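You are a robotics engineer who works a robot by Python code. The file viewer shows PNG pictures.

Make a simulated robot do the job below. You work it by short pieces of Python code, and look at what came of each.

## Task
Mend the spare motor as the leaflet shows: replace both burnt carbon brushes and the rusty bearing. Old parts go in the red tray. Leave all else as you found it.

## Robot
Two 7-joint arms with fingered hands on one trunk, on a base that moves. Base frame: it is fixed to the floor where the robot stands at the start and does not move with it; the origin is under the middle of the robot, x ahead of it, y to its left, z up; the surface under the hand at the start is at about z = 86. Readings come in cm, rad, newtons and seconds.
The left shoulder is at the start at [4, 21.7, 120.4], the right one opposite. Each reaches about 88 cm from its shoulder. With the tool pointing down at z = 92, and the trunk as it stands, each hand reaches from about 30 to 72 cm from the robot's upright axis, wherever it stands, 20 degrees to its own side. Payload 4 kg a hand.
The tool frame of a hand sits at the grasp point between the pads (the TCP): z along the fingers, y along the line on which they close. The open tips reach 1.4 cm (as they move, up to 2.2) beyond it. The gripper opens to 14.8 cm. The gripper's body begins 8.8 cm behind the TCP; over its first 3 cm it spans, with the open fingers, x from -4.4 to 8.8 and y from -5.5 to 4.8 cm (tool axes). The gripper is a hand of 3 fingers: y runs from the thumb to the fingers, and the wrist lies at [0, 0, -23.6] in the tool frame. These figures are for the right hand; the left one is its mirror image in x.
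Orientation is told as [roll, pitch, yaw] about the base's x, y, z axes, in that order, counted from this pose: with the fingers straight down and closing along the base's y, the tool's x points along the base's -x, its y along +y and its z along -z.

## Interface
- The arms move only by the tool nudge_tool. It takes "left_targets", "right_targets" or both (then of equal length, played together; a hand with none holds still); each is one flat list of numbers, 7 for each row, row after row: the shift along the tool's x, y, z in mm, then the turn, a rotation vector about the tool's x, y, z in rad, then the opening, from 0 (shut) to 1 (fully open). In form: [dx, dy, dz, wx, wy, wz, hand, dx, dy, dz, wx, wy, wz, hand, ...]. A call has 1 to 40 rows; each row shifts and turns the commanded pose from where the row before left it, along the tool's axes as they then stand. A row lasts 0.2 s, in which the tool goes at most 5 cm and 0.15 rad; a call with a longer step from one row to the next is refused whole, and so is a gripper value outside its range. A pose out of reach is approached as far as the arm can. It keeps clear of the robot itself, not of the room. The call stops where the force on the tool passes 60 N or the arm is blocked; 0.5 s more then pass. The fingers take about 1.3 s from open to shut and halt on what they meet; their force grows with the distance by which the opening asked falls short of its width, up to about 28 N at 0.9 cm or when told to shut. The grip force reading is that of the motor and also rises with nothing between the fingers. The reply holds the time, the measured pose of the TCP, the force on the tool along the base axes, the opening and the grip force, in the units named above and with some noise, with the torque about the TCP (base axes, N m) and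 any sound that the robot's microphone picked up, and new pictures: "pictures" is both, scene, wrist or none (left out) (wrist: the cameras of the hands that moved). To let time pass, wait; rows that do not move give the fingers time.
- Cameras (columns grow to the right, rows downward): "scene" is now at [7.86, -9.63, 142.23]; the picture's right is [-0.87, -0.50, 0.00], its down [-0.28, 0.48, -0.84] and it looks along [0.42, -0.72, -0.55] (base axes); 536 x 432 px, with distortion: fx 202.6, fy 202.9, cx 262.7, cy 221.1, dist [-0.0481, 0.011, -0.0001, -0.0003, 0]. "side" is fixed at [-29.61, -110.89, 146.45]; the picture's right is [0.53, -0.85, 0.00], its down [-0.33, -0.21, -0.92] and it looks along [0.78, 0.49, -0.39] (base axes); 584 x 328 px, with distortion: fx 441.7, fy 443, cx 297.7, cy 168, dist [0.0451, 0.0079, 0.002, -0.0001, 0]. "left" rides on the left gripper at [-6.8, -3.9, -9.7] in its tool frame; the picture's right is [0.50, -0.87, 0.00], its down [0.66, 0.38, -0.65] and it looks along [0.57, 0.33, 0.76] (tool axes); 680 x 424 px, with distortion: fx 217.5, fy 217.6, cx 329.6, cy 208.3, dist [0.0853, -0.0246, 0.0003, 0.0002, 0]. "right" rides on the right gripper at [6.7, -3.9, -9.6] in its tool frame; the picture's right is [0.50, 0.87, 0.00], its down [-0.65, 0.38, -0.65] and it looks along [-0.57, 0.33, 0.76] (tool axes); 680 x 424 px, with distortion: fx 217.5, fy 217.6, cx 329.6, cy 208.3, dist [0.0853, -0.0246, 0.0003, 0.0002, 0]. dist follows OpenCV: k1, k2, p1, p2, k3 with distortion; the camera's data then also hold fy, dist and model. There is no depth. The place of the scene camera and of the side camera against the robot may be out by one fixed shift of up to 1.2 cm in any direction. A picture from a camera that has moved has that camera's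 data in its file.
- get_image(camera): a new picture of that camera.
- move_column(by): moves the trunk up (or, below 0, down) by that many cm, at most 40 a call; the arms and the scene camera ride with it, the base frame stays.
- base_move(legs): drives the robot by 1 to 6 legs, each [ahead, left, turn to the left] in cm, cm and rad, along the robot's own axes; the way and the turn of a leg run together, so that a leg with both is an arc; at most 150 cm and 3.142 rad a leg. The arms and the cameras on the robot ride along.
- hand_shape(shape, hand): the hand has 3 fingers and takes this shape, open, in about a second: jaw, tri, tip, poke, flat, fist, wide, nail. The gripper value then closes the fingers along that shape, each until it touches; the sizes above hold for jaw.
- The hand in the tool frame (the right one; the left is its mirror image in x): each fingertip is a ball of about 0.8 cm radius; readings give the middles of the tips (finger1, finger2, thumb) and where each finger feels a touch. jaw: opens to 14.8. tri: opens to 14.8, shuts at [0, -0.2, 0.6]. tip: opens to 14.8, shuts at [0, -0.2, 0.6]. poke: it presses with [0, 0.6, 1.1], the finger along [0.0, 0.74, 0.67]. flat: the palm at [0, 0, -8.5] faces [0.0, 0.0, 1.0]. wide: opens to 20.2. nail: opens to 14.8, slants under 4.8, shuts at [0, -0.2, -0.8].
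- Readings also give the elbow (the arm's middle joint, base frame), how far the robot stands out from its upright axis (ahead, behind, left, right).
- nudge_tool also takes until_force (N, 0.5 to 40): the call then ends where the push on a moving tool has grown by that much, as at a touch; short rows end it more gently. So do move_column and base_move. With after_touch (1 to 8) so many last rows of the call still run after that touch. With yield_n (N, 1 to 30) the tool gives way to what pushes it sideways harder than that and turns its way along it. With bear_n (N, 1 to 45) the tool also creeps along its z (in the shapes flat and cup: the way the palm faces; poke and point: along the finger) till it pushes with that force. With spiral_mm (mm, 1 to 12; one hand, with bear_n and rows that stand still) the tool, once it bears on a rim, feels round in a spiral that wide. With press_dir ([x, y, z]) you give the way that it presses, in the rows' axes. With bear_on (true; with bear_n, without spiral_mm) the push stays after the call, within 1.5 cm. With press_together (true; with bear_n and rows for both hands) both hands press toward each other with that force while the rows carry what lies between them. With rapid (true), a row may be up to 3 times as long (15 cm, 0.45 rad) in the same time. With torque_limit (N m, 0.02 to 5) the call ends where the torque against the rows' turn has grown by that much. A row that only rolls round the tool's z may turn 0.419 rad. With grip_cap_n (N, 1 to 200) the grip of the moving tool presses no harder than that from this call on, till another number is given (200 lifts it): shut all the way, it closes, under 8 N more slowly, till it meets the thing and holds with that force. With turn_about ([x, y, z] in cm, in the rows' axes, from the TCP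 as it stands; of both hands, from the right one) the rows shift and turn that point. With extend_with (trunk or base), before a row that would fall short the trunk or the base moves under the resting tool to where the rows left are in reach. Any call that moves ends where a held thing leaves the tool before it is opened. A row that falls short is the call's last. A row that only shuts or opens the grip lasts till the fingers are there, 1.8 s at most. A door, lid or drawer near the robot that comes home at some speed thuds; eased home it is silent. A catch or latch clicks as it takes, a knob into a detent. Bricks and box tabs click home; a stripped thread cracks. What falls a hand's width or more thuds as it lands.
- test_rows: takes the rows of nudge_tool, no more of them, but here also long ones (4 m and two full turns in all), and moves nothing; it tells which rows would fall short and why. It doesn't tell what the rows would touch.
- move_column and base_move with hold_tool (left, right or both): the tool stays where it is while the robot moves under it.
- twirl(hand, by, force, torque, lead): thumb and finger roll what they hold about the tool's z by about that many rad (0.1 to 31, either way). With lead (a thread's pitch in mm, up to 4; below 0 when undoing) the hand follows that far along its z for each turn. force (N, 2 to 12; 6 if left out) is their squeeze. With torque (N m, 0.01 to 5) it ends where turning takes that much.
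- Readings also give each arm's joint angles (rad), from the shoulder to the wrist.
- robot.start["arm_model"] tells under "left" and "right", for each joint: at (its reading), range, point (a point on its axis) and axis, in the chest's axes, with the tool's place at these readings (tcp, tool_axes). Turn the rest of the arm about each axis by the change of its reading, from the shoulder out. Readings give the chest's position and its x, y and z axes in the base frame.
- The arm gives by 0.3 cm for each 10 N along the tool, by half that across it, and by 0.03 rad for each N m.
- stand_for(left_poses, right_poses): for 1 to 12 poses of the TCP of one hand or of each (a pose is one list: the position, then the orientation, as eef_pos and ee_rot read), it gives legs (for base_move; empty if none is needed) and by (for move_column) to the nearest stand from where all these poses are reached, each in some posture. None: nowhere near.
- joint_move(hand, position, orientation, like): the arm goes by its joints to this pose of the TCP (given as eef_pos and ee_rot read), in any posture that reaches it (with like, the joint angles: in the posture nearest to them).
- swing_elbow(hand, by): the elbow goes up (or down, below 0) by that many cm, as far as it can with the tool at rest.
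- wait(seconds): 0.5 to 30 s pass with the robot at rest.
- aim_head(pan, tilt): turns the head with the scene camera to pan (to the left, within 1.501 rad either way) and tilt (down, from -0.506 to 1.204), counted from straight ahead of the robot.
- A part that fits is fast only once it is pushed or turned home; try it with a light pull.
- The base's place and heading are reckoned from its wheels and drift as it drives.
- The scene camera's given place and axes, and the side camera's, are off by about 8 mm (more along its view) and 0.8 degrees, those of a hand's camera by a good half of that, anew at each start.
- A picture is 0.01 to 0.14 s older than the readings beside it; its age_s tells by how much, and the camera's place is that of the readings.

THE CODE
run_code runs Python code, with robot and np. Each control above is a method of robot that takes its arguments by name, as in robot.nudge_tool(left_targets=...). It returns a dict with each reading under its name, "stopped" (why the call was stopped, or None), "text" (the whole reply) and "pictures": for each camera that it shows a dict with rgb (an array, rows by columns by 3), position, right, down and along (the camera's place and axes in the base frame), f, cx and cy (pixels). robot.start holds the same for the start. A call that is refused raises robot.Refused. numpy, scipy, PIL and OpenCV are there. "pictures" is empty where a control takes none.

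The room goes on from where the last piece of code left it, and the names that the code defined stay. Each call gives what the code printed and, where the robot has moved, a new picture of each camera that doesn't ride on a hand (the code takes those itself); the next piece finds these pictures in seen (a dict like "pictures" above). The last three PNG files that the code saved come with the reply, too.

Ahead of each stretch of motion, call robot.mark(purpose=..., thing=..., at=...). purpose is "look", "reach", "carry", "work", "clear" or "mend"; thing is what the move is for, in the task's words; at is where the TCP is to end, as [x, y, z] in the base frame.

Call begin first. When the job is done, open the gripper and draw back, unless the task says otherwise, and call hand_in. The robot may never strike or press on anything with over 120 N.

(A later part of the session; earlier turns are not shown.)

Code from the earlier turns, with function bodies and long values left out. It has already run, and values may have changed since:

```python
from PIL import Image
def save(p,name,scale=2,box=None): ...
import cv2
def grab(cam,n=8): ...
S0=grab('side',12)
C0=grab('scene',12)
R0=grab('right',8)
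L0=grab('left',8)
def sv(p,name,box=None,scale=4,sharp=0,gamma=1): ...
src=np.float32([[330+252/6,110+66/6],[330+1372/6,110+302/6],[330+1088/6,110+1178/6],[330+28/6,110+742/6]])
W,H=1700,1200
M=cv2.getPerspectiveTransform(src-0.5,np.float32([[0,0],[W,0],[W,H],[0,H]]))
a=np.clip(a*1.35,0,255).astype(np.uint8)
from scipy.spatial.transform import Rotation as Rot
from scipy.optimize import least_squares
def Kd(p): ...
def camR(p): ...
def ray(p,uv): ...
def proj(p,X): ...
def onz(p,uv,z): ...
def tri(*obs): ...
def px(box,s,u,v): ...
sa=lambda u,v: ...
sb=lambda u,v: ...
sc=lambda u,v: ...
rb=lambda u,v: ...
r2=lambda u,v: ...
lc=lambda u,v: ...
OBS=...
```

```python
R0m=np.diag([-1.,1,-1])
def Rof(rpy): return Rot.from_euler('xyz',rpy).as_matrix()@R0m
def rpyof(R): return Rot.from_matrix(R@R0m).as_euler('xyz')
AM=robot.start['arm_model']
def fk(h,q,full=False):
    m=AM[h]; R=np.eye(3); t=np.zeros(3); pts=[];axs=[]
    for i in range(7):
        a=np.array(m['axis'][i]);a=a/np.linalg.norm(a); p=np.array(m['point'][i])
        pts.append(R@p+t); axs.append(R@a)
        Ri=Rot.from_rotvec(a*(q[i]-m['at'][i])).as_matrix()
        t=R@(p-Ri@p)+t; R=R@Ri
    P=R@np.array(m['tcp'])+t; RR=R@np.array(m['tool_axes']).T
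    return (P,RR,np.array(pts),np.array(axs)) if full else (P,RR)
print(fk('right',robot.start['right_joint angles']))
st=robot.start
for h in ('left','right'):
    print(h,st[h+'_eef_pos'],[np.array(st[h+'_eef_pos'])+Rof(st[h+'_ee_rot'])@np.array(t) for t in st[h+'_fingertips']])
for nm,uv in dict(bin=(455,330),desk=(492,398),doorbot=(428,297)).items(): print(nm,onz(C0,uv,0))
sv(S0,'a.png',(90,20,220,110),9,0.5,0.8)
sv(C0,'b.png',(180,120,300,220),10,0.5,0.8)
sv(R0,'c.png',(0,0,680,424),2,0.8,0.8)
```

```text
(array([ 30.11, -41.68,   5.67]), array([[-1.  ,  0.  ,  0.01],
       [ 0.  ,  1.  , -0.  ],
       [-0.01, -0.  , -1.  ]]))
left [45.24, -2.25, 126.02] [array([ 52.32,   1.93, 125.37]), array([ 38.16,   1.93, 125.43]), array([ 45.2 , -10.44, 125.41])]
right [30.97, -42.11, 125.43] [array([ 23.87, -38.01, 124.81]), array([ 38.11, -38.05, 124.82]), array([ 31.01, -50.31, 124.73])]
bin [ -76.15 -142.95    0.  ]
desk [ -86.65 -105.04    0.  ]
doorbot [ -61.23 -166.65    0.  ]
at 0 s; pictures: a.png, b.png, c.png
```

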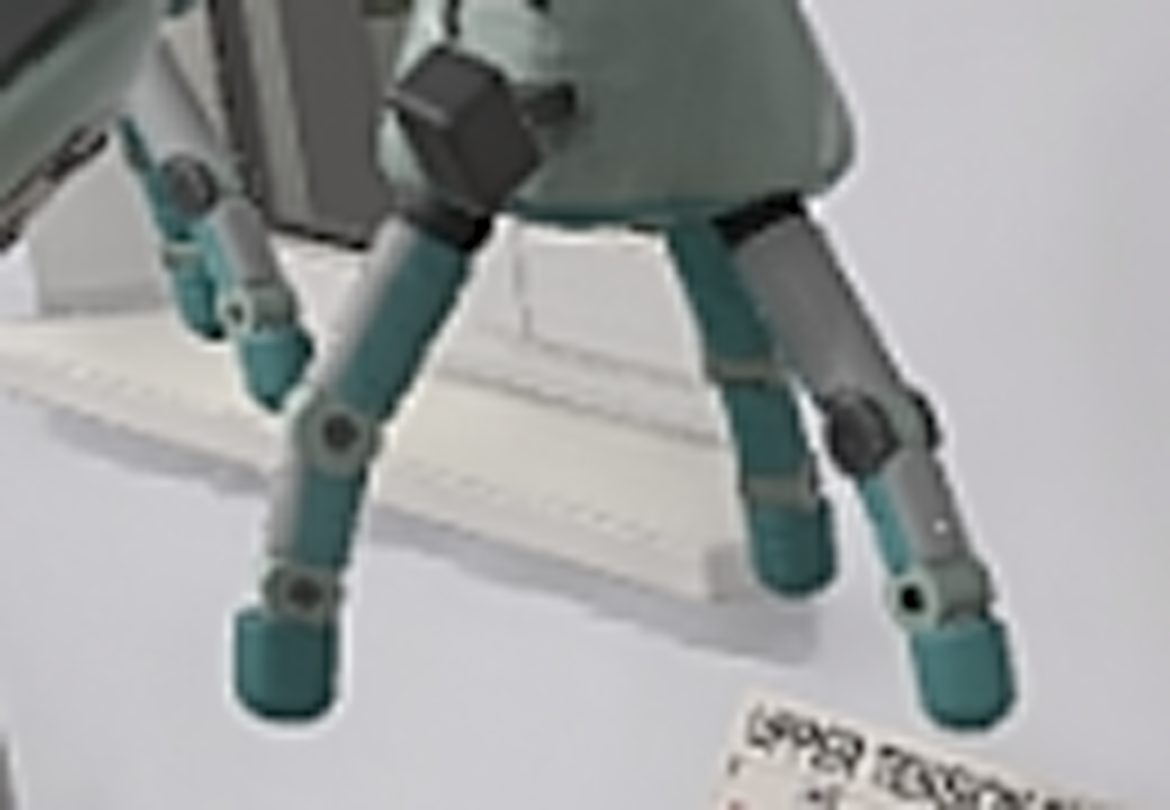

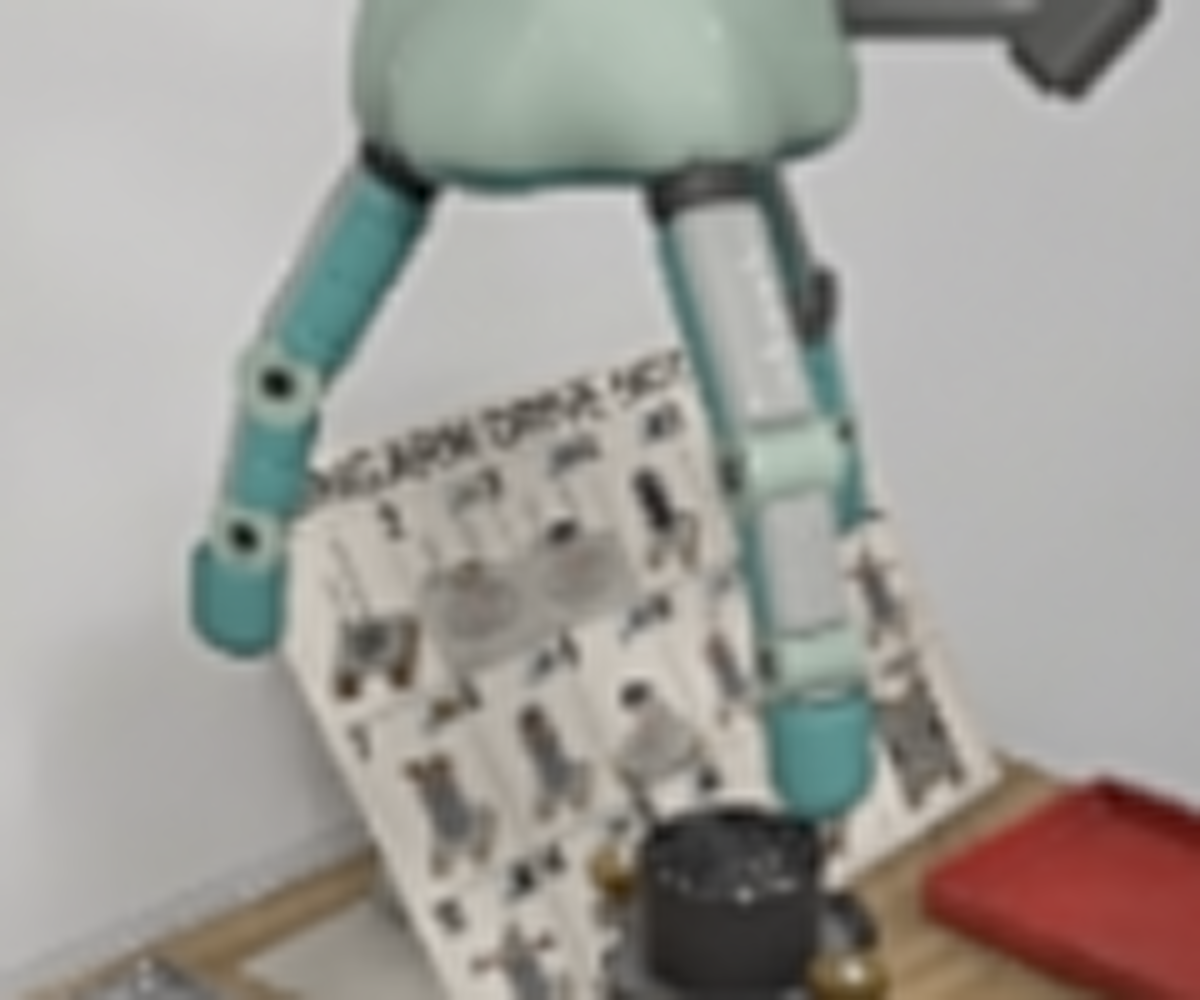

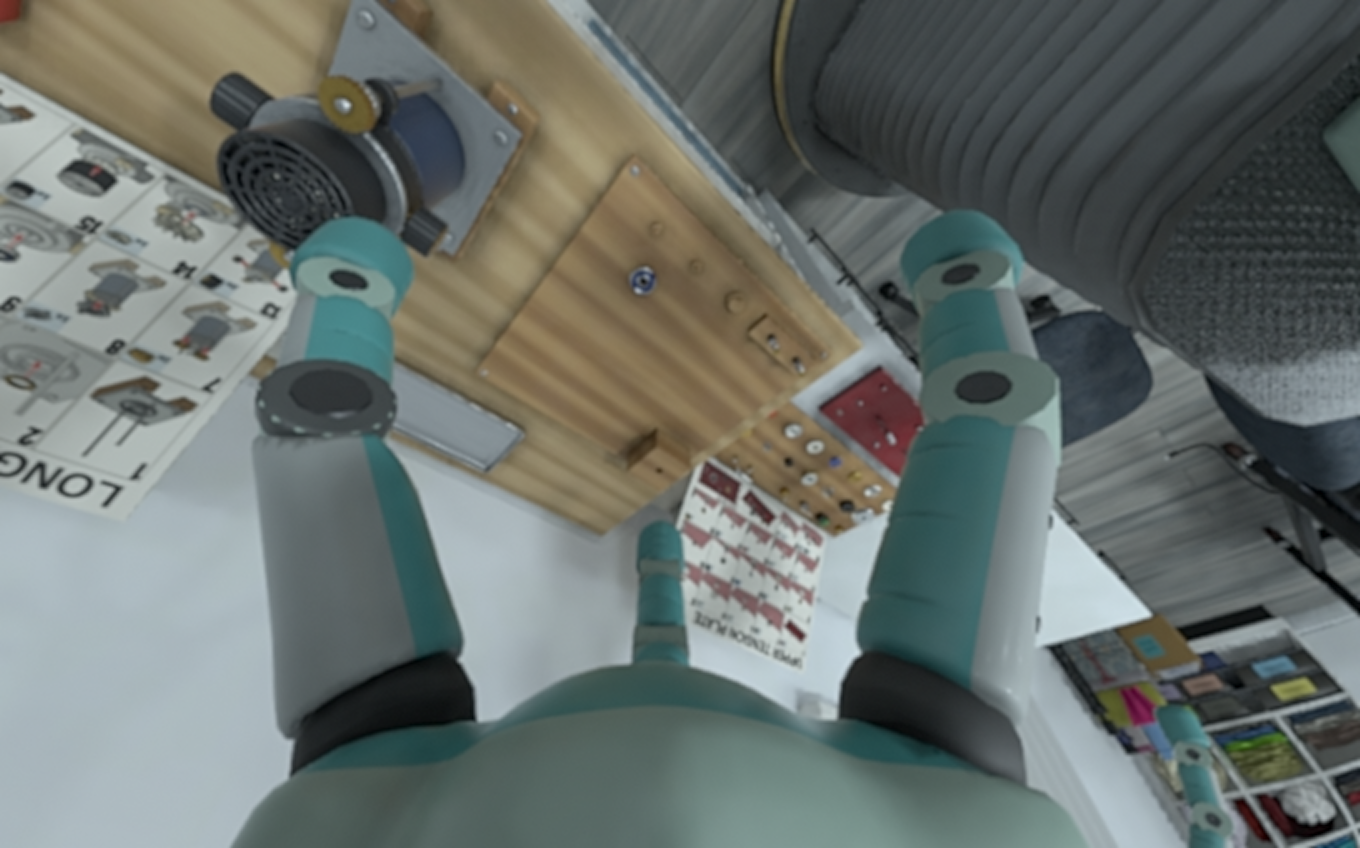

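```python
for p,n in ((S0,'side'),(C0,'scene'),(R0,'right'),(L0,'left')): p['cam']=n
CAL={n:np.zeros(6) for n in ('side','scene','right','left')}
def corr(p,c=None):
    c=CAL[p['cam']] if c is None else c
    R=camR(p); q=dict(p); q['position']=np.array(p['position'])+R@c[:3]
    R=R@Rot.from_rotvec(c[3:]).as_matrix(); q['right'],q['down'],q['along']=R.T; return q
sd=lambda u,v:(S0,px((90,20),9,u,v))
se=lambda u,v:(C0,px((180,120),10,u,v))
l2=lambda u,v:(L0,px((0,0),2,u,v))
tipsR=[np.array(st['right_eef_pos'])+Rof(st['right_ee_rot'])@np.array(t) for t in st['right_fingertips']]
tipsL=[np.array(st['left_eef_pos'])+Rof(st['left_ee_rot'])@np.array(t) for t in st['left_fingertips']]
KN=[(tipsR[0],sd(286,678)),(tipsR[1],sd(791,556)),(tipsR[2],sd(969,688)),(tipsR[0],se(822,772)),(tipsR[1],se(237,618))]
for X,(p,uv) in KN: print(proj(p,X)[0]-uv)
print('hand cam tips',(proj(R0,tipsR)+.5)*2-.5,(proj(L0,tipsL)+.5)*2-.5)
OBS['board screw FL'].append(r2(824,354))
OBS['big peg'].append(r2(736,300))
OBS['table FL']=[sb(186,548),sc(338,1298),r2(861,344)]
OBS['table FL']=[sb(186,548),lc(226,664),r2(861,346)]
OBS['cap R face']=[sa(695,487)]
names=[k for k in OBS if len(OBS[k])>1]
def BA0():
    X0=np.array([tri(*OBS[k])[0] for k in names]); cams=list(CAL)
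    def f(x):
        c={n:x[6*i:6*i+6] for i,n in enumerate(cams)}; X=x[24:].reshape(-1,3); r=[]
        for n in cams:
            s=(0.9,0.012) if n in('side','scene') else (0.35,0.006)
            r+=list(c[n][:3]/s[0])+list(c[n][3:]/s[1])
        for k,Xk in zip(names,X):
            for p,uv in OBS[k]: r+=list((proj(corr(p,c[p['cam']]),Xk)[0]-uv)/0.5)
        for Xk,(p,uv) in KN: r+=list((proj(corr(p,c[p['cam']]),Xk)[0]-uv)/0.8)
        d=dict(zip(names,X))
        r+=[(d['board screw FR'][2]-d['board screw FL'][2])/.05,(d['board screw FR'][2]-d['board screw BR'][2])/.05,(d['plate screw FL'][2]-d['plate screw FR'][2])/.05,(d['plate screw FL'][2]-d['plate screw BL'][2])/.05,(d['table FL'][2]-86)/.5]
        return np.array(r)
    s=least_squares(f,np.r_[np.zeros(24),X0.ravel()],loss='soft_l1')
    for i,n in enumerate(cams): CAL[n]=s.x[6*i:6*i+6]; print(n,CAL[n][:3],np.degrees(CAL[n][3:]))
    print('cost',s.cost)
    return dict(zip(names,s.x[24:].reshape(-1,3)))
PT=BA0()
for k,X in PT.items(): print(k,X,[np.round(proj(corr(p),X)[0]-uv,1) for p,uv in OBS[k]])
```

```text
[1.88 4.81]
[0.95 4.45]
[-0.13  4.91]
[2.25 5.91]
[2.41 5.27]
hand cam tips [[970.8  240.62]
 [659.46 543.26]
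 [352.04 242.66]] [[341.09 245.6 ]
 [657.2  547.73]
 [975.38 245.31]]
side [-0.09  0.49  1.74] [-0.05 -0.14 -0.16]
scene [0.65 0.8  0.11] [-0.37 -0.24 -0.56]
right [-0.01 -0.09 -0.62] [ 0.05 -0.04  0.58]
left [ 0.07 -0.21 -0.25] [ 0.2   0.06 -0.02]
cost 15.275188279557081
cover top [ 41.03 -60.9  107.32] [array([-0.1,  0.1]), array([-0.4, -0. ]), array([-0.1, -0. ])]
rod near top [ 35.41 -59.73 104.97] [array([-0.,  0.]), array([ 0.1, -0. ]), array([-0.,  0.])]
plate screw FL [ 36.57 -54.56  90.4 ] [array([-0. , -0.1]), array([-0.4,  0. ]), array([-0. , -0.2])]
plate screw FR [ 34.32 -64.98  90.4 ] [array([ 0.5, -0.1]), array([ 0.1, -0.2]), array([ 0.4, -0.1])]
plate screw BL [ 47.48 -56.71  90.4 ] [array([-0.2,  0.1]), array([-0. , -0.1])]
foot screw L [ 34.43 -54.43  89.17] [array([-0.3,  0. ]), array([0.1, 0.3]), array([-0.4,  0.2])]
board screw FR [ 33.68 -43.23  87.38] [array([0.3, 0. ]), array([-0.2,  0. ]), array([ 0.2, -0.2])]
board screw FL [ 40.32 -12.43  87.38] [array([-0.2,  0.1]), array([-0.1, -0.4]), array([-0.1,  0.3]), array([-0.4, -0.1])]
board screw BR [ 64.54 -49.77  87.38] [array([0.1, 0. ]), array([0. , 0.1])]
new bearing [ 42.57 -37.65  88.21] [array([0.1, 0.1]), array([ 0.1, -0.2]), array([0.2, 0.1])]
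block hole [ 65.8  -22.38  91.74] [array([-0.2,  0.1]), array([-0.1, -0.1]), array([-0.2, -0. ])]
brush1 top [ 42.09 -15.87  91.77] [array([ 0.2, -0.1]), array([-0. ,  0.4]), array([ 0.1, -0. ])]
brush2 top [ 40.99 -20.7   91.63] [array([-0. , -0.4]), array([0.3, 0.5]), array([ 0. , -0.1])]
big peg [ 39.56 -26.99  88.41] [array([-0.6,  0.5]), array([ 0.2, -0.2]), array([-0.,  0.]), array([-0.2,  1.1])]
table FL [37.47 -7.91 85.9 ] [array([ 0.4, -0.1]), array([-0. , -0.1]), array([ 0.6, -0.3])]
at 0 s; pictures: none, as the robot has not moved
```

```python
TH=-0.210; M0=np.array([41.0,-60.9,0])
def Rz(a): return Rot.from_rotvec([0,0,a]).as_matrix()
def W(u,v,z): return M0+Rz(TH)@np.array([u,v,z])
def Tf(X): return (np.array(X)-M0)@Rz(TH)
for k,X in PT.items(): print(k,Tf(X))
cS,cC,cR,cL=[corr(p) for p in (S0,C0,R0,L0)]
for nm,uv in dict(trayA=(1014,345),trayB=(1103,293),trayC=(1299,370),trayD=(1216,436)).items(): print(nm,Tf(onz(cC,sc(*uv)[1],88.3)))
for nm,uv in dict(stA=(405,490),stB=(465,545),stC=(697,430),stD=(628,380),lfBL=(800,450),lfBR=(1050,283),tblFR=(1340,390)).items(): print(nm,Tf(onz(cC,sc(*uv)[1],86)))
print('leaf TL',Tf(tri((cS,px((330,110),6,252,66)),(cR,px((0,0),5,318,1300)))[0]))
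def circ(c,r,ax=(0,0,1),n=48):
    ax=np.array(ax,float);ax/=np.linalg.norm(ax); a=np.cross(ax,[1,0,0] if abs(ax[0])<.9 else [0,1,0]);a/=np.linalg.norm(a);b=np.cross(ax,a)
    t=np.linspace(0,2*np.pi,n+1); return np.array(c)+r*(np.outer(np.cos(t),a)+np.outer(np.sin(t),b))
def ov(p,name,curves,box=None,scale=4,sharp=.6,gamma=.7,ret=False):
    a=p['rgbf'] if 'rgbf' in p else p['rgb'].astype(np.float32)
    if box is None: box=(0,0,a.shape[1],a.shape[0])
    a=a[box[1]:box[3],box[0]:box[2]]
    a=cv2.resize(a,None,fx=scale,fy=scale,interpolation=cv2.INTER_CUBIC)
    if sharp: a=a+sharp*(a-cv2.GaussianBlur(a,(0,0),scale*0.9))
    a=np.ascontiguousarray((255*(np.clip(a,0,255)/255)**gamma).astype(np.uint8))
    cols=[(255,0,0),(0,255,0),(255,255,0),(0,255,255),(255,0,255),(255,128,0)]
    for i,c in enumerate(curves):
        q=(proj(p,c)-box[:2]+.5)*scale-.5
        if len(q)==1: cv2.drawMarker(a,tuple(int(round(t)) for t in q[0]),cols[i%6],cv2.MARKER_CROSS,12,1)
        else: cv2.polylines(a,[np.round(q*16).astype(np.int32)],False,cols[i%6],1,cv2.LINE_AA,4)
    if ret: return a
    Image.fromarray(a).save(name)
V=Rz(TH)@[0,1,0]; U=Rz(TH)@[1,0,0]
def onv(p,uv,u=0):
    o,d=ray(p,uv); return o+d*((M0+U*u-o)@U)/(d@U)
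print('capR',Tf(onv(cS,sa(695,487)[1])),'capL',Tf(onv(cC,sc(852,431)[1])))
mod=[circ(W(0,0,107.3),3.25),circ(W(0,0,103),3.25),circ(W(0,-6.2,101),1.25,V),circ(W(0,-4.2,101),1.25,V),circ(W(0,6.2,101),1.25,V),circ(W(0,4.2,101),1.25,V),circ(W(-5.7,0,104.5),1.2),circ(W(5.7,0,104.5),1.2),circ(W(0,0,90.2),4.0),circ(W(0,0,102.7),4.3)]
ov(cS,'a.png',mod,(220,155,340,295),9); ov(cR,'b.png',mod,(80,0,280,160),7)
```

```text
cover top [  0.02   0.01 107.32]
rod near top [ -5.71  -0.02 104.97]
plate screw FL [-5.65  5.28 90.4 ]
plate screw FR [-5.68 -5.38 90.4 ]
plate screw BL [ 5.46  5.45 90.4 ]
foot screw L [-7.78  4.96 89.17]
board screw FR [-10.84  15.76  87.38]
board screw FL [-10.77  47.26  87.38]
board screw BR [20.7  15.79 87.38]
new bearing [-3.31 23.07 88.21]
block hole [16.22 42.85 91.74]
brush1 top [-8.32 44.27 91.77]
brush2 top [-8.39 39.31 91.63]
big peg [-8.48 32.87 88.41]
table FL [-14.5   51.09  85.9 ]
trayA [ 13.96 -28.2   88.3 ]
trayB [ 14.15 -44.22  88.3 ]
trayC [-10.32 -44.21  88.3 ]
trayD [-10.15 -28.27  88.3 ]
stA [39.37 24.98 86.  ]
stB [28.38 24.61 86.  ]
stC [28.15  1.76 86.  ]
stD [40.85  1.37 86.  ]
lfBL [18.46 -2.89 86.  ]
lfBR [ 22.91 -45.7   86.  ]
tblFR [-13.84 -47.29  86.  ]
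leaf TL [ 32.31  -1.27 112.22]
capR [ -0.    -6.43 101.67] capL [ -0.     6.22 101.66]
at 0 s; pictures: a.png, b.png
```

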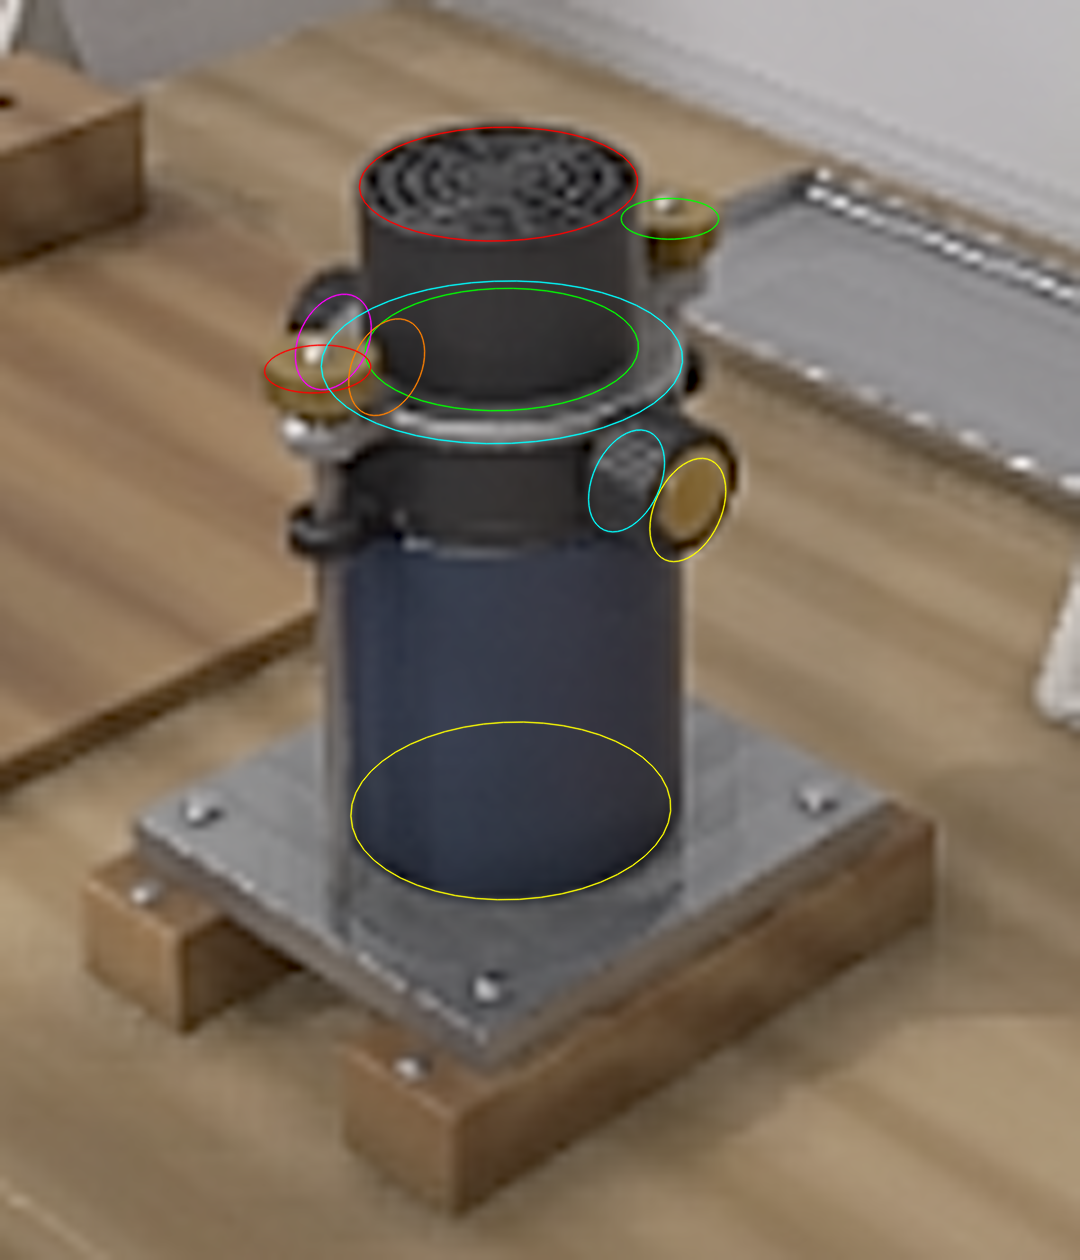

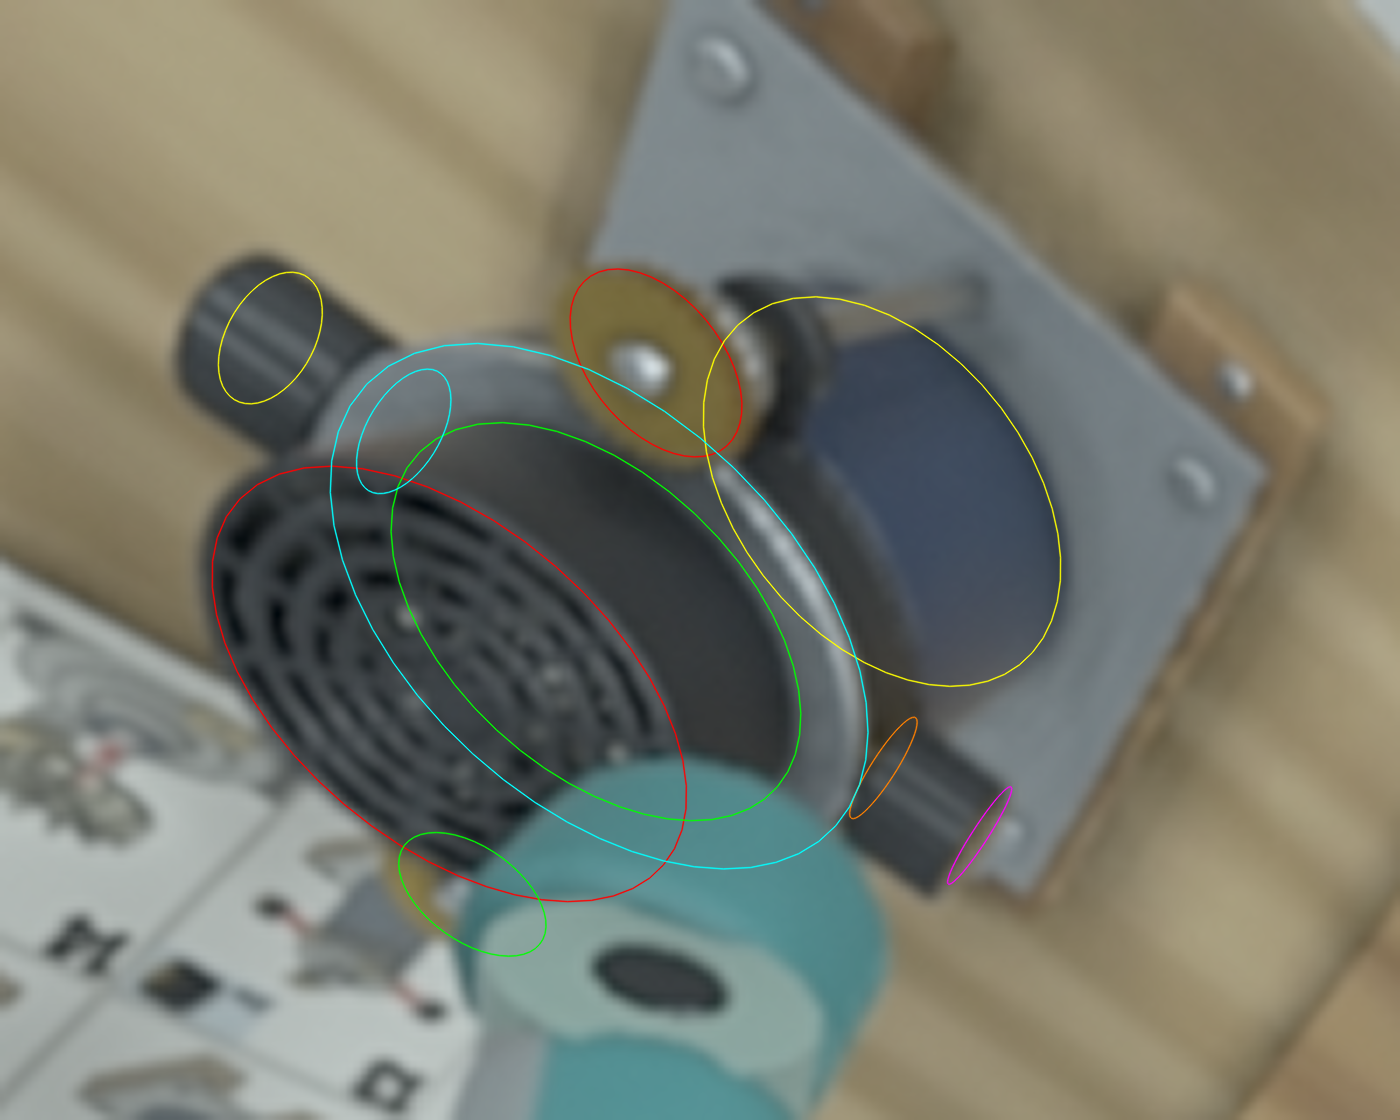

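```python
def Rdown(yaw): return Rz(TH+yaw)@R0m
def Rdir(z,xhint):
    z=np.array(z,float);z/=np.linalg.norm(z); x=np.array(xhint,float);x=x-z*(x@z);x/=np.linalg.norm(x); return np.array([x,np.cross(z,x),z]).T
Z=np.array([0,0,1.])
def ik(h,P,R,q0,zonly=False,wc=0.02):
    rg=np.array(AM[h]['range']); mid=rg.mean(1); half=(rg[:,1]-rg[:,0])/2
    def f(q):
        p,r=fk(h,q)
        e=(r[:,2]-R[:,2]) if zonly else Rot.from_matrix(r@R.T).as_rotvec()
        return np.r_[(p-P),e*30,wc*((q-mid)/half)**3*10]
    s=least_squares(f,np.clip(q0,rg[:,0]+.03,rg[:,1]-.03),bounds=(rg[:,0]+.02,rg[:,1]-.02),max_nfev=60)
    return s.x,np.linalg.norm(s.fun[:6])
def inchest(P,R,b):  # b=(u,v,heading rel,z)
    Rb=Rz(TH+b[2]); return Rb.T@(P-W(b[0],b[1],b[3])),Rb.T@R
qL=np.array(st['left_joint angles']);qR=np.array(st['right_joint angles'])
def pose(P,R): return [float(x) for x in list(P)+list(rpyof(R))]
Lp=[pose(W(0,5.5,101.6),Rdir(-V,-U)),pose(W(0,13,101.6),Rdir(-V,-U)),pose(W(-8.3,44.3,91),Rdown(0))]
Rp=[pose(W(0,-5.5,101.6),Rdir(V,-U)),pose(W(0,-13,101.6),Rdir(V,-U)),pose(W(0,0,105),Rdown(0)),pose(W(0,-36,90),Rdown(0))]
for extraL,extraR in (([],[]),([],[pose(W(-8.4,39.3,91),Rdown(0.8))]),([pose(W(-5,-32,89),Rdir(-V*.8-Z*.5+U*.3,-U))],[]),([pose(W(-5,-32,89),Rdir(-V*.8-Z*.5+U*.3,-U))],[pose(W(-8.4,39.3,91),Rdown(0.8))])):
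    r=robot.stand_for(left_poses=Lp+extraL,right_poses=Rp+extraR); print(r['text'])
import itertools
for b in [(-46,20,0,120),(-46,15,0,120),(-46,12,0,120),(-46,12,0,110),(-46,8,0,115),(-44,12,0,115),(-46,4,0,120)]:
    out=[]
    for h,P,R,zo in (('right',W(-8.4,39.3,91),Rdown(0),True),('right',W(-8.4,39.3,98),Rdown(0),True),('left',W(-6,-32,89),Rdir(-V*.85-Z*.45+U*.1,-U),True),('left',W(0,0,105),Rdown(0),True),('right',W(0,-13,101.6),Rdir(V,-U),True)):
        q,e=ik(h,*inchest(P,R,b),qL if h=='left' else qR,zo); out.append(round(e,1))
    print(b,out)
```

```text
legs: [[0.0, -37.5, 0.0]]
by: 0.0
legs: [[0.0, -37.5, 0.0]]
by: 0.0
legs: [[0.0, -45.0, 0.0], [0.0, 0.0, -0.524]]
by: 0.0
legs: None
by: None
(-46, 20, 0, 120) [np.float64(28.4), np.float64(26.4), np.float64(9.1), np.float64(0.0), np.float64(0.0)]
(-46, 15, 0, 120) [np.float64(32.5), np.float64(30.5), np.float64(4.3), np.float64(0.0), np.float64(0.0)]
(-46, 12, 0, 120) [np.float64(34.9), np.float64(33.0), np.float64(1.5), np.float64(0.0), np.float64(0.0)]
(-46, 12, 0, 110) [np.float64(32.4), np.float64(31.5), np.float64(0.9), np.float64(0.0), np.float64(0.0)]
(-46, 8, 0, 115) [np.float64(36.9), np.float64(35.4), np.float64(0.0), np.float64(0.0), np.float64(0.0)]
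(-44, 12, 0, 115) [np.float64(33.4), np.float64(32.0), np.float64(0.9), np.float64(0.0), np.float64(0.0)]
(-46, 4, 0, 120) [np.float64(41.7), np.float64(39.8), np.float64(0.0), np.float64(0.0), np.float64(0.0)]
at 0 s; pictures: scene, side
```

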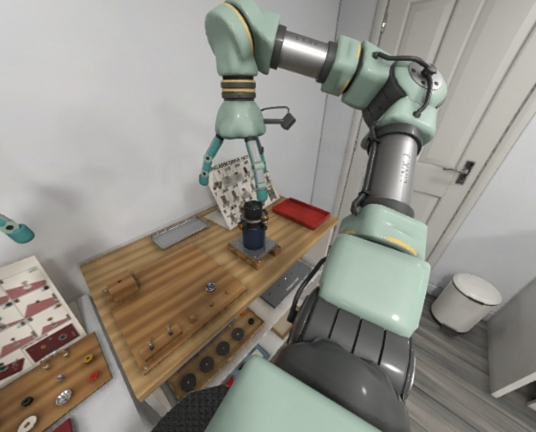

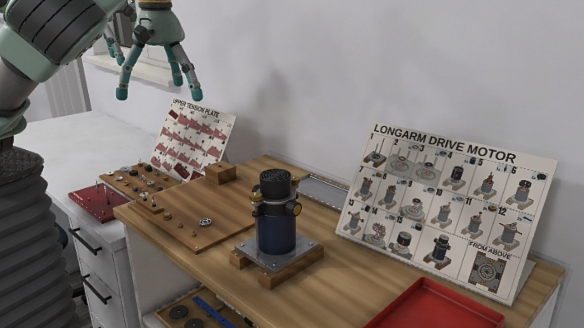

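```python
import time
def rodr(a,t):
    K=np.array([[0,-a[2],a[1]],[a[2],0,-a[0]],[-a[1],a[0],0]]); return np.eye(3)+np.sin(t)*K+(1-np.cos(t))*K@K
AMn={h:dict(ax=[np.array(a)/np.linalg.norm(a) for a in AM[h]['axis']],pt=np.array(AM[h]['point']),at=np.array(AM[h]['at']),tcp=np.array(AM[h]['tcp']),R=Rot.from_matrix(np.array(AM[h]['tool_axes']).T).as_matrix(),rg=np.array(AM[h]['range'])) for h in AM}
def fk(h,q,full=False):
    m=AMn[h]; R=np.eye(3); t=np.zeros(3); pts=[];axs=[]
    for i in range(7):
        a=m['ax'][i]; p=m['pt'][i]; pts.append(R@p+t); axs.append(R@a)
        Ri=rodr(a,q[i]-m['at'][i]); t=R@(p-Ri@p)+t; R=R@Ri
    P=R@m['tcp']+t; RR=R@m['R']
    return (P,RR,np.array(pts),np.array(axs)) if full else (P,RR)
def ik(h,P,R,q0,zonly=False,it=60,kc=0.1):
    rg=AMn[h]['rg']; mid=rg.mean(1); half=(rg[:,1]-rg[:,0])/2; q=np.array(q0,float)
    for i in range(it):
        p,r,pts,axs=fk(h,q,True)
        J=np.vstack([np.cross(axs,p-pts).T,axs.T*30])
        if zonly:
            er=np.cross(r[:,2],R[:,2]); J[3:]=(np.eye(3)-np.outer(r[:,2],r[:,2]))@J[3:]
        else: er=Rot.from_matrix(R@r.T).as_rotvec()
        e=np.r_[P-p,er*30]
        g=-kc*((q-mid)/half)**5
        free=np.ones(7)
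        for _ in range(2):
            Jf=J*free; Ji=Jf.T@np.linalg.inv(Jf@Jf.T+4*np.eye(6)); dq=Ji@e+(np.eye(7)-Ji@Jf)@(g*free)*(i<it-6)
            free=free*~(((q+dq)<rg[:,0]+.03)&(dq<0)|((q+dq)>rg[:,1]-.03)&(dq>0))
        n=np.abs(dq).max(); q=np.clip(q+dq*min(1,.3/max(n,1e-9)),rg[:,0]+.03,rg[:,1]-.03)
    return q,np.linalg.norm(e)
seedsR=[qR,np.array([1.0,0,1.0,1.0,-1.2,1.5,0]),np.array([1.2,0.1,1.6,1.2,-1.6,1.8,0]),np.array([.6,0.5,.5,1.4,-0.5,1.8,0])]
for q in seedsR: print(fk('right',q)[0],fk('right',q)[1][:,2])
print(AM['left']['axis'],AM['right']['axis'])
rng=np.random.default_rng(0)
def ikm(h,P,R,zo,n=8):
    best=None
    for i in range(n):
        rg=AMn[h]['rg']; q0=rg[:,0]+(rg[:,1]-rg[:,0])*rng.uniform(.15,.85,7)
        q,e=ik(h,P,R,q0,zo,40)
        if best is None or e<best[1]: best=(q,e)
        if e<.05: break
    return best
t0=time.time()
for b in [(-45,20,0,120),(-45,15,0,120),(-45,12,0,120),(-45,12,0,110),(-45,8,0,115),(-45,4,0.2,120),(-45,20,-0.2,120)]:
    out=[]
    for h,P,R,zo in (('right',W(-8.4,39.3,91),Rdown(0),True),('left',W(-6,-31,89),Rdir(-V*.85-Z*.45+U*.1,-U),True)):
        q,e=ikm(h,*inchest(P,R,b),zo); out.append((round(e,1),q))
    print(b,out)
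print(time.time()-t0)
```

```text
[ 30.11 -41.68   5.67] [ 0.01 -0.   -1.  ]
[ 59.43 -46.28   5.43] [ 0.13 -0.17  0.98]
[ 43.44 -59.59   5.48] [-0.13 -0.24  0.96]
[ 34.48 -47.83   9.36] [-0.37  0.31  0.87]
[[0.0, -1.0, 0.002], [-0.6084, 0.0016, 0.7936], [-0.7893, -0.1059, -0.6048], [0.6041, 0.0425, -0.7958], [-0.3351, 0.9195, -0.2053], [0.3614, 0.7872, 0.4996], [-0.0058, 0.0033, 1.0]] [[0.0, -1.0, 0.002], [-0.9985, -0.0001, -0.0538], [-0.0287, -0.8448, 0.5343], [-0.4519, 0.4877, 0.7469], [0.8654, 0.4429, 0.2344], [0.2978, 0.8126, -0.501], [0.0074, -0.0037, -1.0]]
(-45, 20, 0, 120) [(np.float64(0.0), array([ 1.39, -0.27, -1.56,  1.43,  2.04, -1.96, -1.75])), (np.float64(14.5), array([ 0.92, -0.25, -1.49,  1.13,  1.31, -0.54, -1.59]))]
(-45, 15, 0, 120) [(np.float64(1.8), array([ 1.4 , -0.36, -1.57,  1.31, -2.34,  1.88,  1.23])), (np.float64(11.2), array([ 1.06, -0.2 , -1.67,  1.21, -2.19,  0.41, -0.56]))]
(-45, 12, 0, 120) [(np.float64(12.8), array([ 1.24, -0.05, -1.4 ,  1.65, -2.47,  1.87,  0.36])), (np.float64(0.7), array([ 1.01, -0.37, -1.57,  1.11, -2.33,  0.5 , -0.31]))]
(-45, 12, 0, 110) [(np.float64(6.4), array([ 1.66, -0.28, -1.52,  1.39, -2.05,  1.79, -0.5 ])), (np.float64(0.3), array([ 1.27, -0.37, -1.57,  1.26, -2.33,  0.61,  1.06]))]
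(-45, 8, 0, 115) [(np.float64(16.2), array([ 0.97, -0.21, -1.11,  1.78,  2.83,  2.72,  0.36])), (np.float64(0.0), array([ 1.15, -0.26, -1.59,  1.36, -2.44,  0.6 ,  1.13]))]
(-45, 4, 0.2, 120) [(np.float64(8.5), array([ 1.31, -0.21, -1.42,  1.33, -2.46,  1.86,  0.02])), (np.float64(0.0), array([ 1.06, -0.35, -1.69,  1.25, -2.15,  0.46, -1.22]))]
(-45, 20, -0.2, 120) [(np.float64(7.8), array([ 1.23, -0.21, -1.43,  1.63, -2.54,  2.  ,  0.28])), (np.float64(5.3), array([ 0.97, -0.3 , -1.37,  1.01, -2.39,  0.56, -0.16]))]
1.3293132781982422
at 0 s; pictures: none, as the robot has not moved
```

```python
from scipy.spatial.transform import Slerp
ST={'r':robot.start}
def upd(r):
    if 'right_eef_pos' in r: ST['r']=r
    return r
def cur(h):
    r=ST['r']; return np.array(r[h+'_eef_pos'],float),Rof(r[h+'_ee_rot'])
def show(r,hs=('left','right')):
    print('t',r.get('time_s'),'stopped',r.get('stopped'))
    for h in hs:
        P=np.array(r[h+'_eef_pos']); R=Rof(r[h+'_ee_rot'])
        print(' ',h,'T',Tf(P),'z-axis',np.round(R[:,2]@Rz(TH),3).tolist(),'x-axis',np.round(R[:,0]@Rz(TH),3).tolist(),'F',np.array(r[h+'_contact_force'])@Rz(TH),'M',np.array(r[h+'_moment'])@Rz(TH),'w',r[h+'_gripper_width'],'g',r[h+'_grasp_force'],'q',np.array(r[h+'_joint angles']))
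    std=('time_s','left_','right_','trunk travel','robot x','stands out','chest','head pan')
    for ln in r['text'].split('\n'):
        if ln.strip() and not ln.startswith(std): print('  >',ln)
    for k in r:
        if 'touch' in k: print('  ',k,r[k])
def legto(u,v,hd):
    x,y,a=ST['r']['robot x, y, heading']; G=W(u,v,0); th=TH+hd-a
    d=Rz(a).T@np.array([G[0]-x,G[1]-y,0])
    if abs(th)>1e-4:
        Vm=np.array([[np.sin(th),-(1-np.cos(th))],[1-np.cos(th),np.sin(th)]])/th; d=np.linalg.solve(Vm,d[:2])
    return [float(d[0]),float(d[1]),float(th)]
lg=legto(-47,22,0); print(lg)
robot.mark(purpose='reach',thing='spare motor',at=[22,-77,125])
r=upd(robot.base_move(legs=[lg])); show(r); print(r['robot x, y, heading'],Tf(list(r['robot x, y, heading'][:2])+[0]))
robot.mark(purpose='look',thing='spare motor',at=[float(x) for x in r['right_eef_pos']])
r=upd(robot.aim_head(pan=-0.25,tilt=0.75)); print(r['text'])
```

```text
[2.714267580834937, -29.3656036626524, -0.205]
t 3.0 stopped None
  left T [ -2.09  20.68 126.02] z-axis [-0.001, 0.001, -1.0] x-axis [-1.0, -0.0, 0.001] F [-0.35 -0.28  0.2 ] M [0.   0.04 0.04] w 14.77 g 0.0 q [ 2.22  0.11 -1.62  1.28 -1.74  2.22 -1.14]
  right T [-16.23 -19.25 125.66] z-axis [0.0, 0.0, -1.0] x-axis [-1.0, -0.001, 0.0] F [-0.53 -1.34 -0.7 ] M [-0.02 -0.01  0.  ] w 14.8 g 0.0 q [ 0.05  2.13  0.42  1.85 -1.7   2.27  1.23]
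[-0.77, -28.61, -0.208] [-47.58  22.87   0.  ]
time_s: 4.5
left_eef_pos: [43.35, -40.29, 126.15]
left_ee_rot: [0.002, 0.001, -0.21]
left_contact_force: [0.2, 0.6, -0.6]
left_moment: [-0.04, -0.03, 0.02]
left_gripper_width: 14.77
left_grasp_force: 0.0
left_shape: jaw
left_fingertips: [[-7.08, 4.18, 0.64], [7.08, 4.18, 0.6], [0.04, -8.19, 0.61]]
left_joint angles: [2.222, 0.105, -1.616, 1.274, -1.74, 2.217, -1.136]
left_elbow: [36.68, -13.79, 142.55]
right_eef_pos: [21.0, -76.44, 125.53]
right_ee_rot: [0.002, 0.0, -0.211]
right_contact_force: [-1.0, 0.0, -0.1]
right_moment: [-0.01, 0.03, 0.01]
right_gripper_width: 14.8
right_grasp_force: 0.1
right_shape: jaw
right_fingertips: [[7.1, 4.09, 0.63], [-7.14, 4.07, 0.6], [-0.05, -8.2, 0.7]]
right_joint angles: [0.051, 2.135, 0.422, 1.847, -1.7, 2.265, 1.223]
right_elbow: [-5.68, -80.74, 141.05]
trunk travel left (down, up): [-37.5, 13.1]
robot x, y, heading: [-0.77, -28.6, -0.208]
stands out: [54.7, 27.6, 28.7, 60.1]
chest position: [-0.11, -29.13, 120.39]
chest axes: [[0.9783, -0.2071, -0.0034], [0.2071, 0.9783, 0.0019], [0.0029, -0.0026, 1.0]]
head pan, tilt: [-0.25, 0.75]
at 5 s; pictures: scene, side
```

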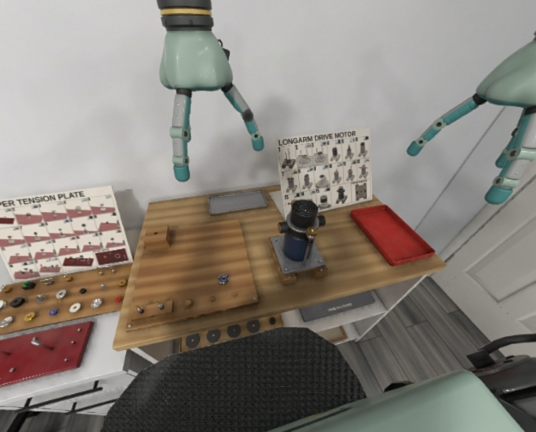

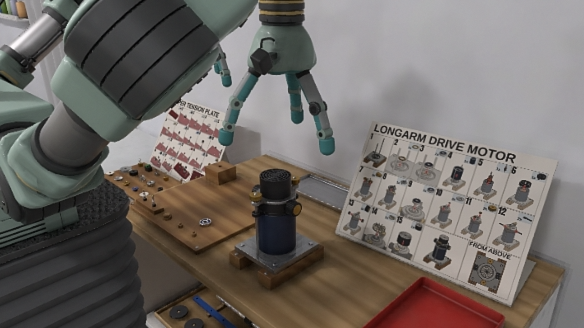

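```python
IM={}
def snap(cam,key=None,n=6):
    p=grab(cam,n); p['cam']=cam; p['st']={k:v for k,v in ST['r'].items() if k not in('pictures','text')}
    if key: IM[key]=p
    return p
for c in ('scene','side','right','left'): snap(c,c+'1')
print({k:v for k,v in IM['side1'].items() if k in('position','along')},IM['right1']['position'],IM['left1']['position'])
pts=[PT[k][None] for k in PT]
ov(corr(IM['right1']),'a.png',pts,None,2); ov(corr(IM['left1']),'b.png',pts,None,2); ov(corr(IM['scene1']),'c.png',pts,(110,180,350,350),6)
```

```text
{'position': array([ -29.61, -110.89,  146.45]), 'along': array([ 0.78,  0.49, -0.39])} [ 13.72 -78.97 135.28] [ 49.09 -45.68 135.83]
at 5 s; pictures: a.png, b.png, c.png
```

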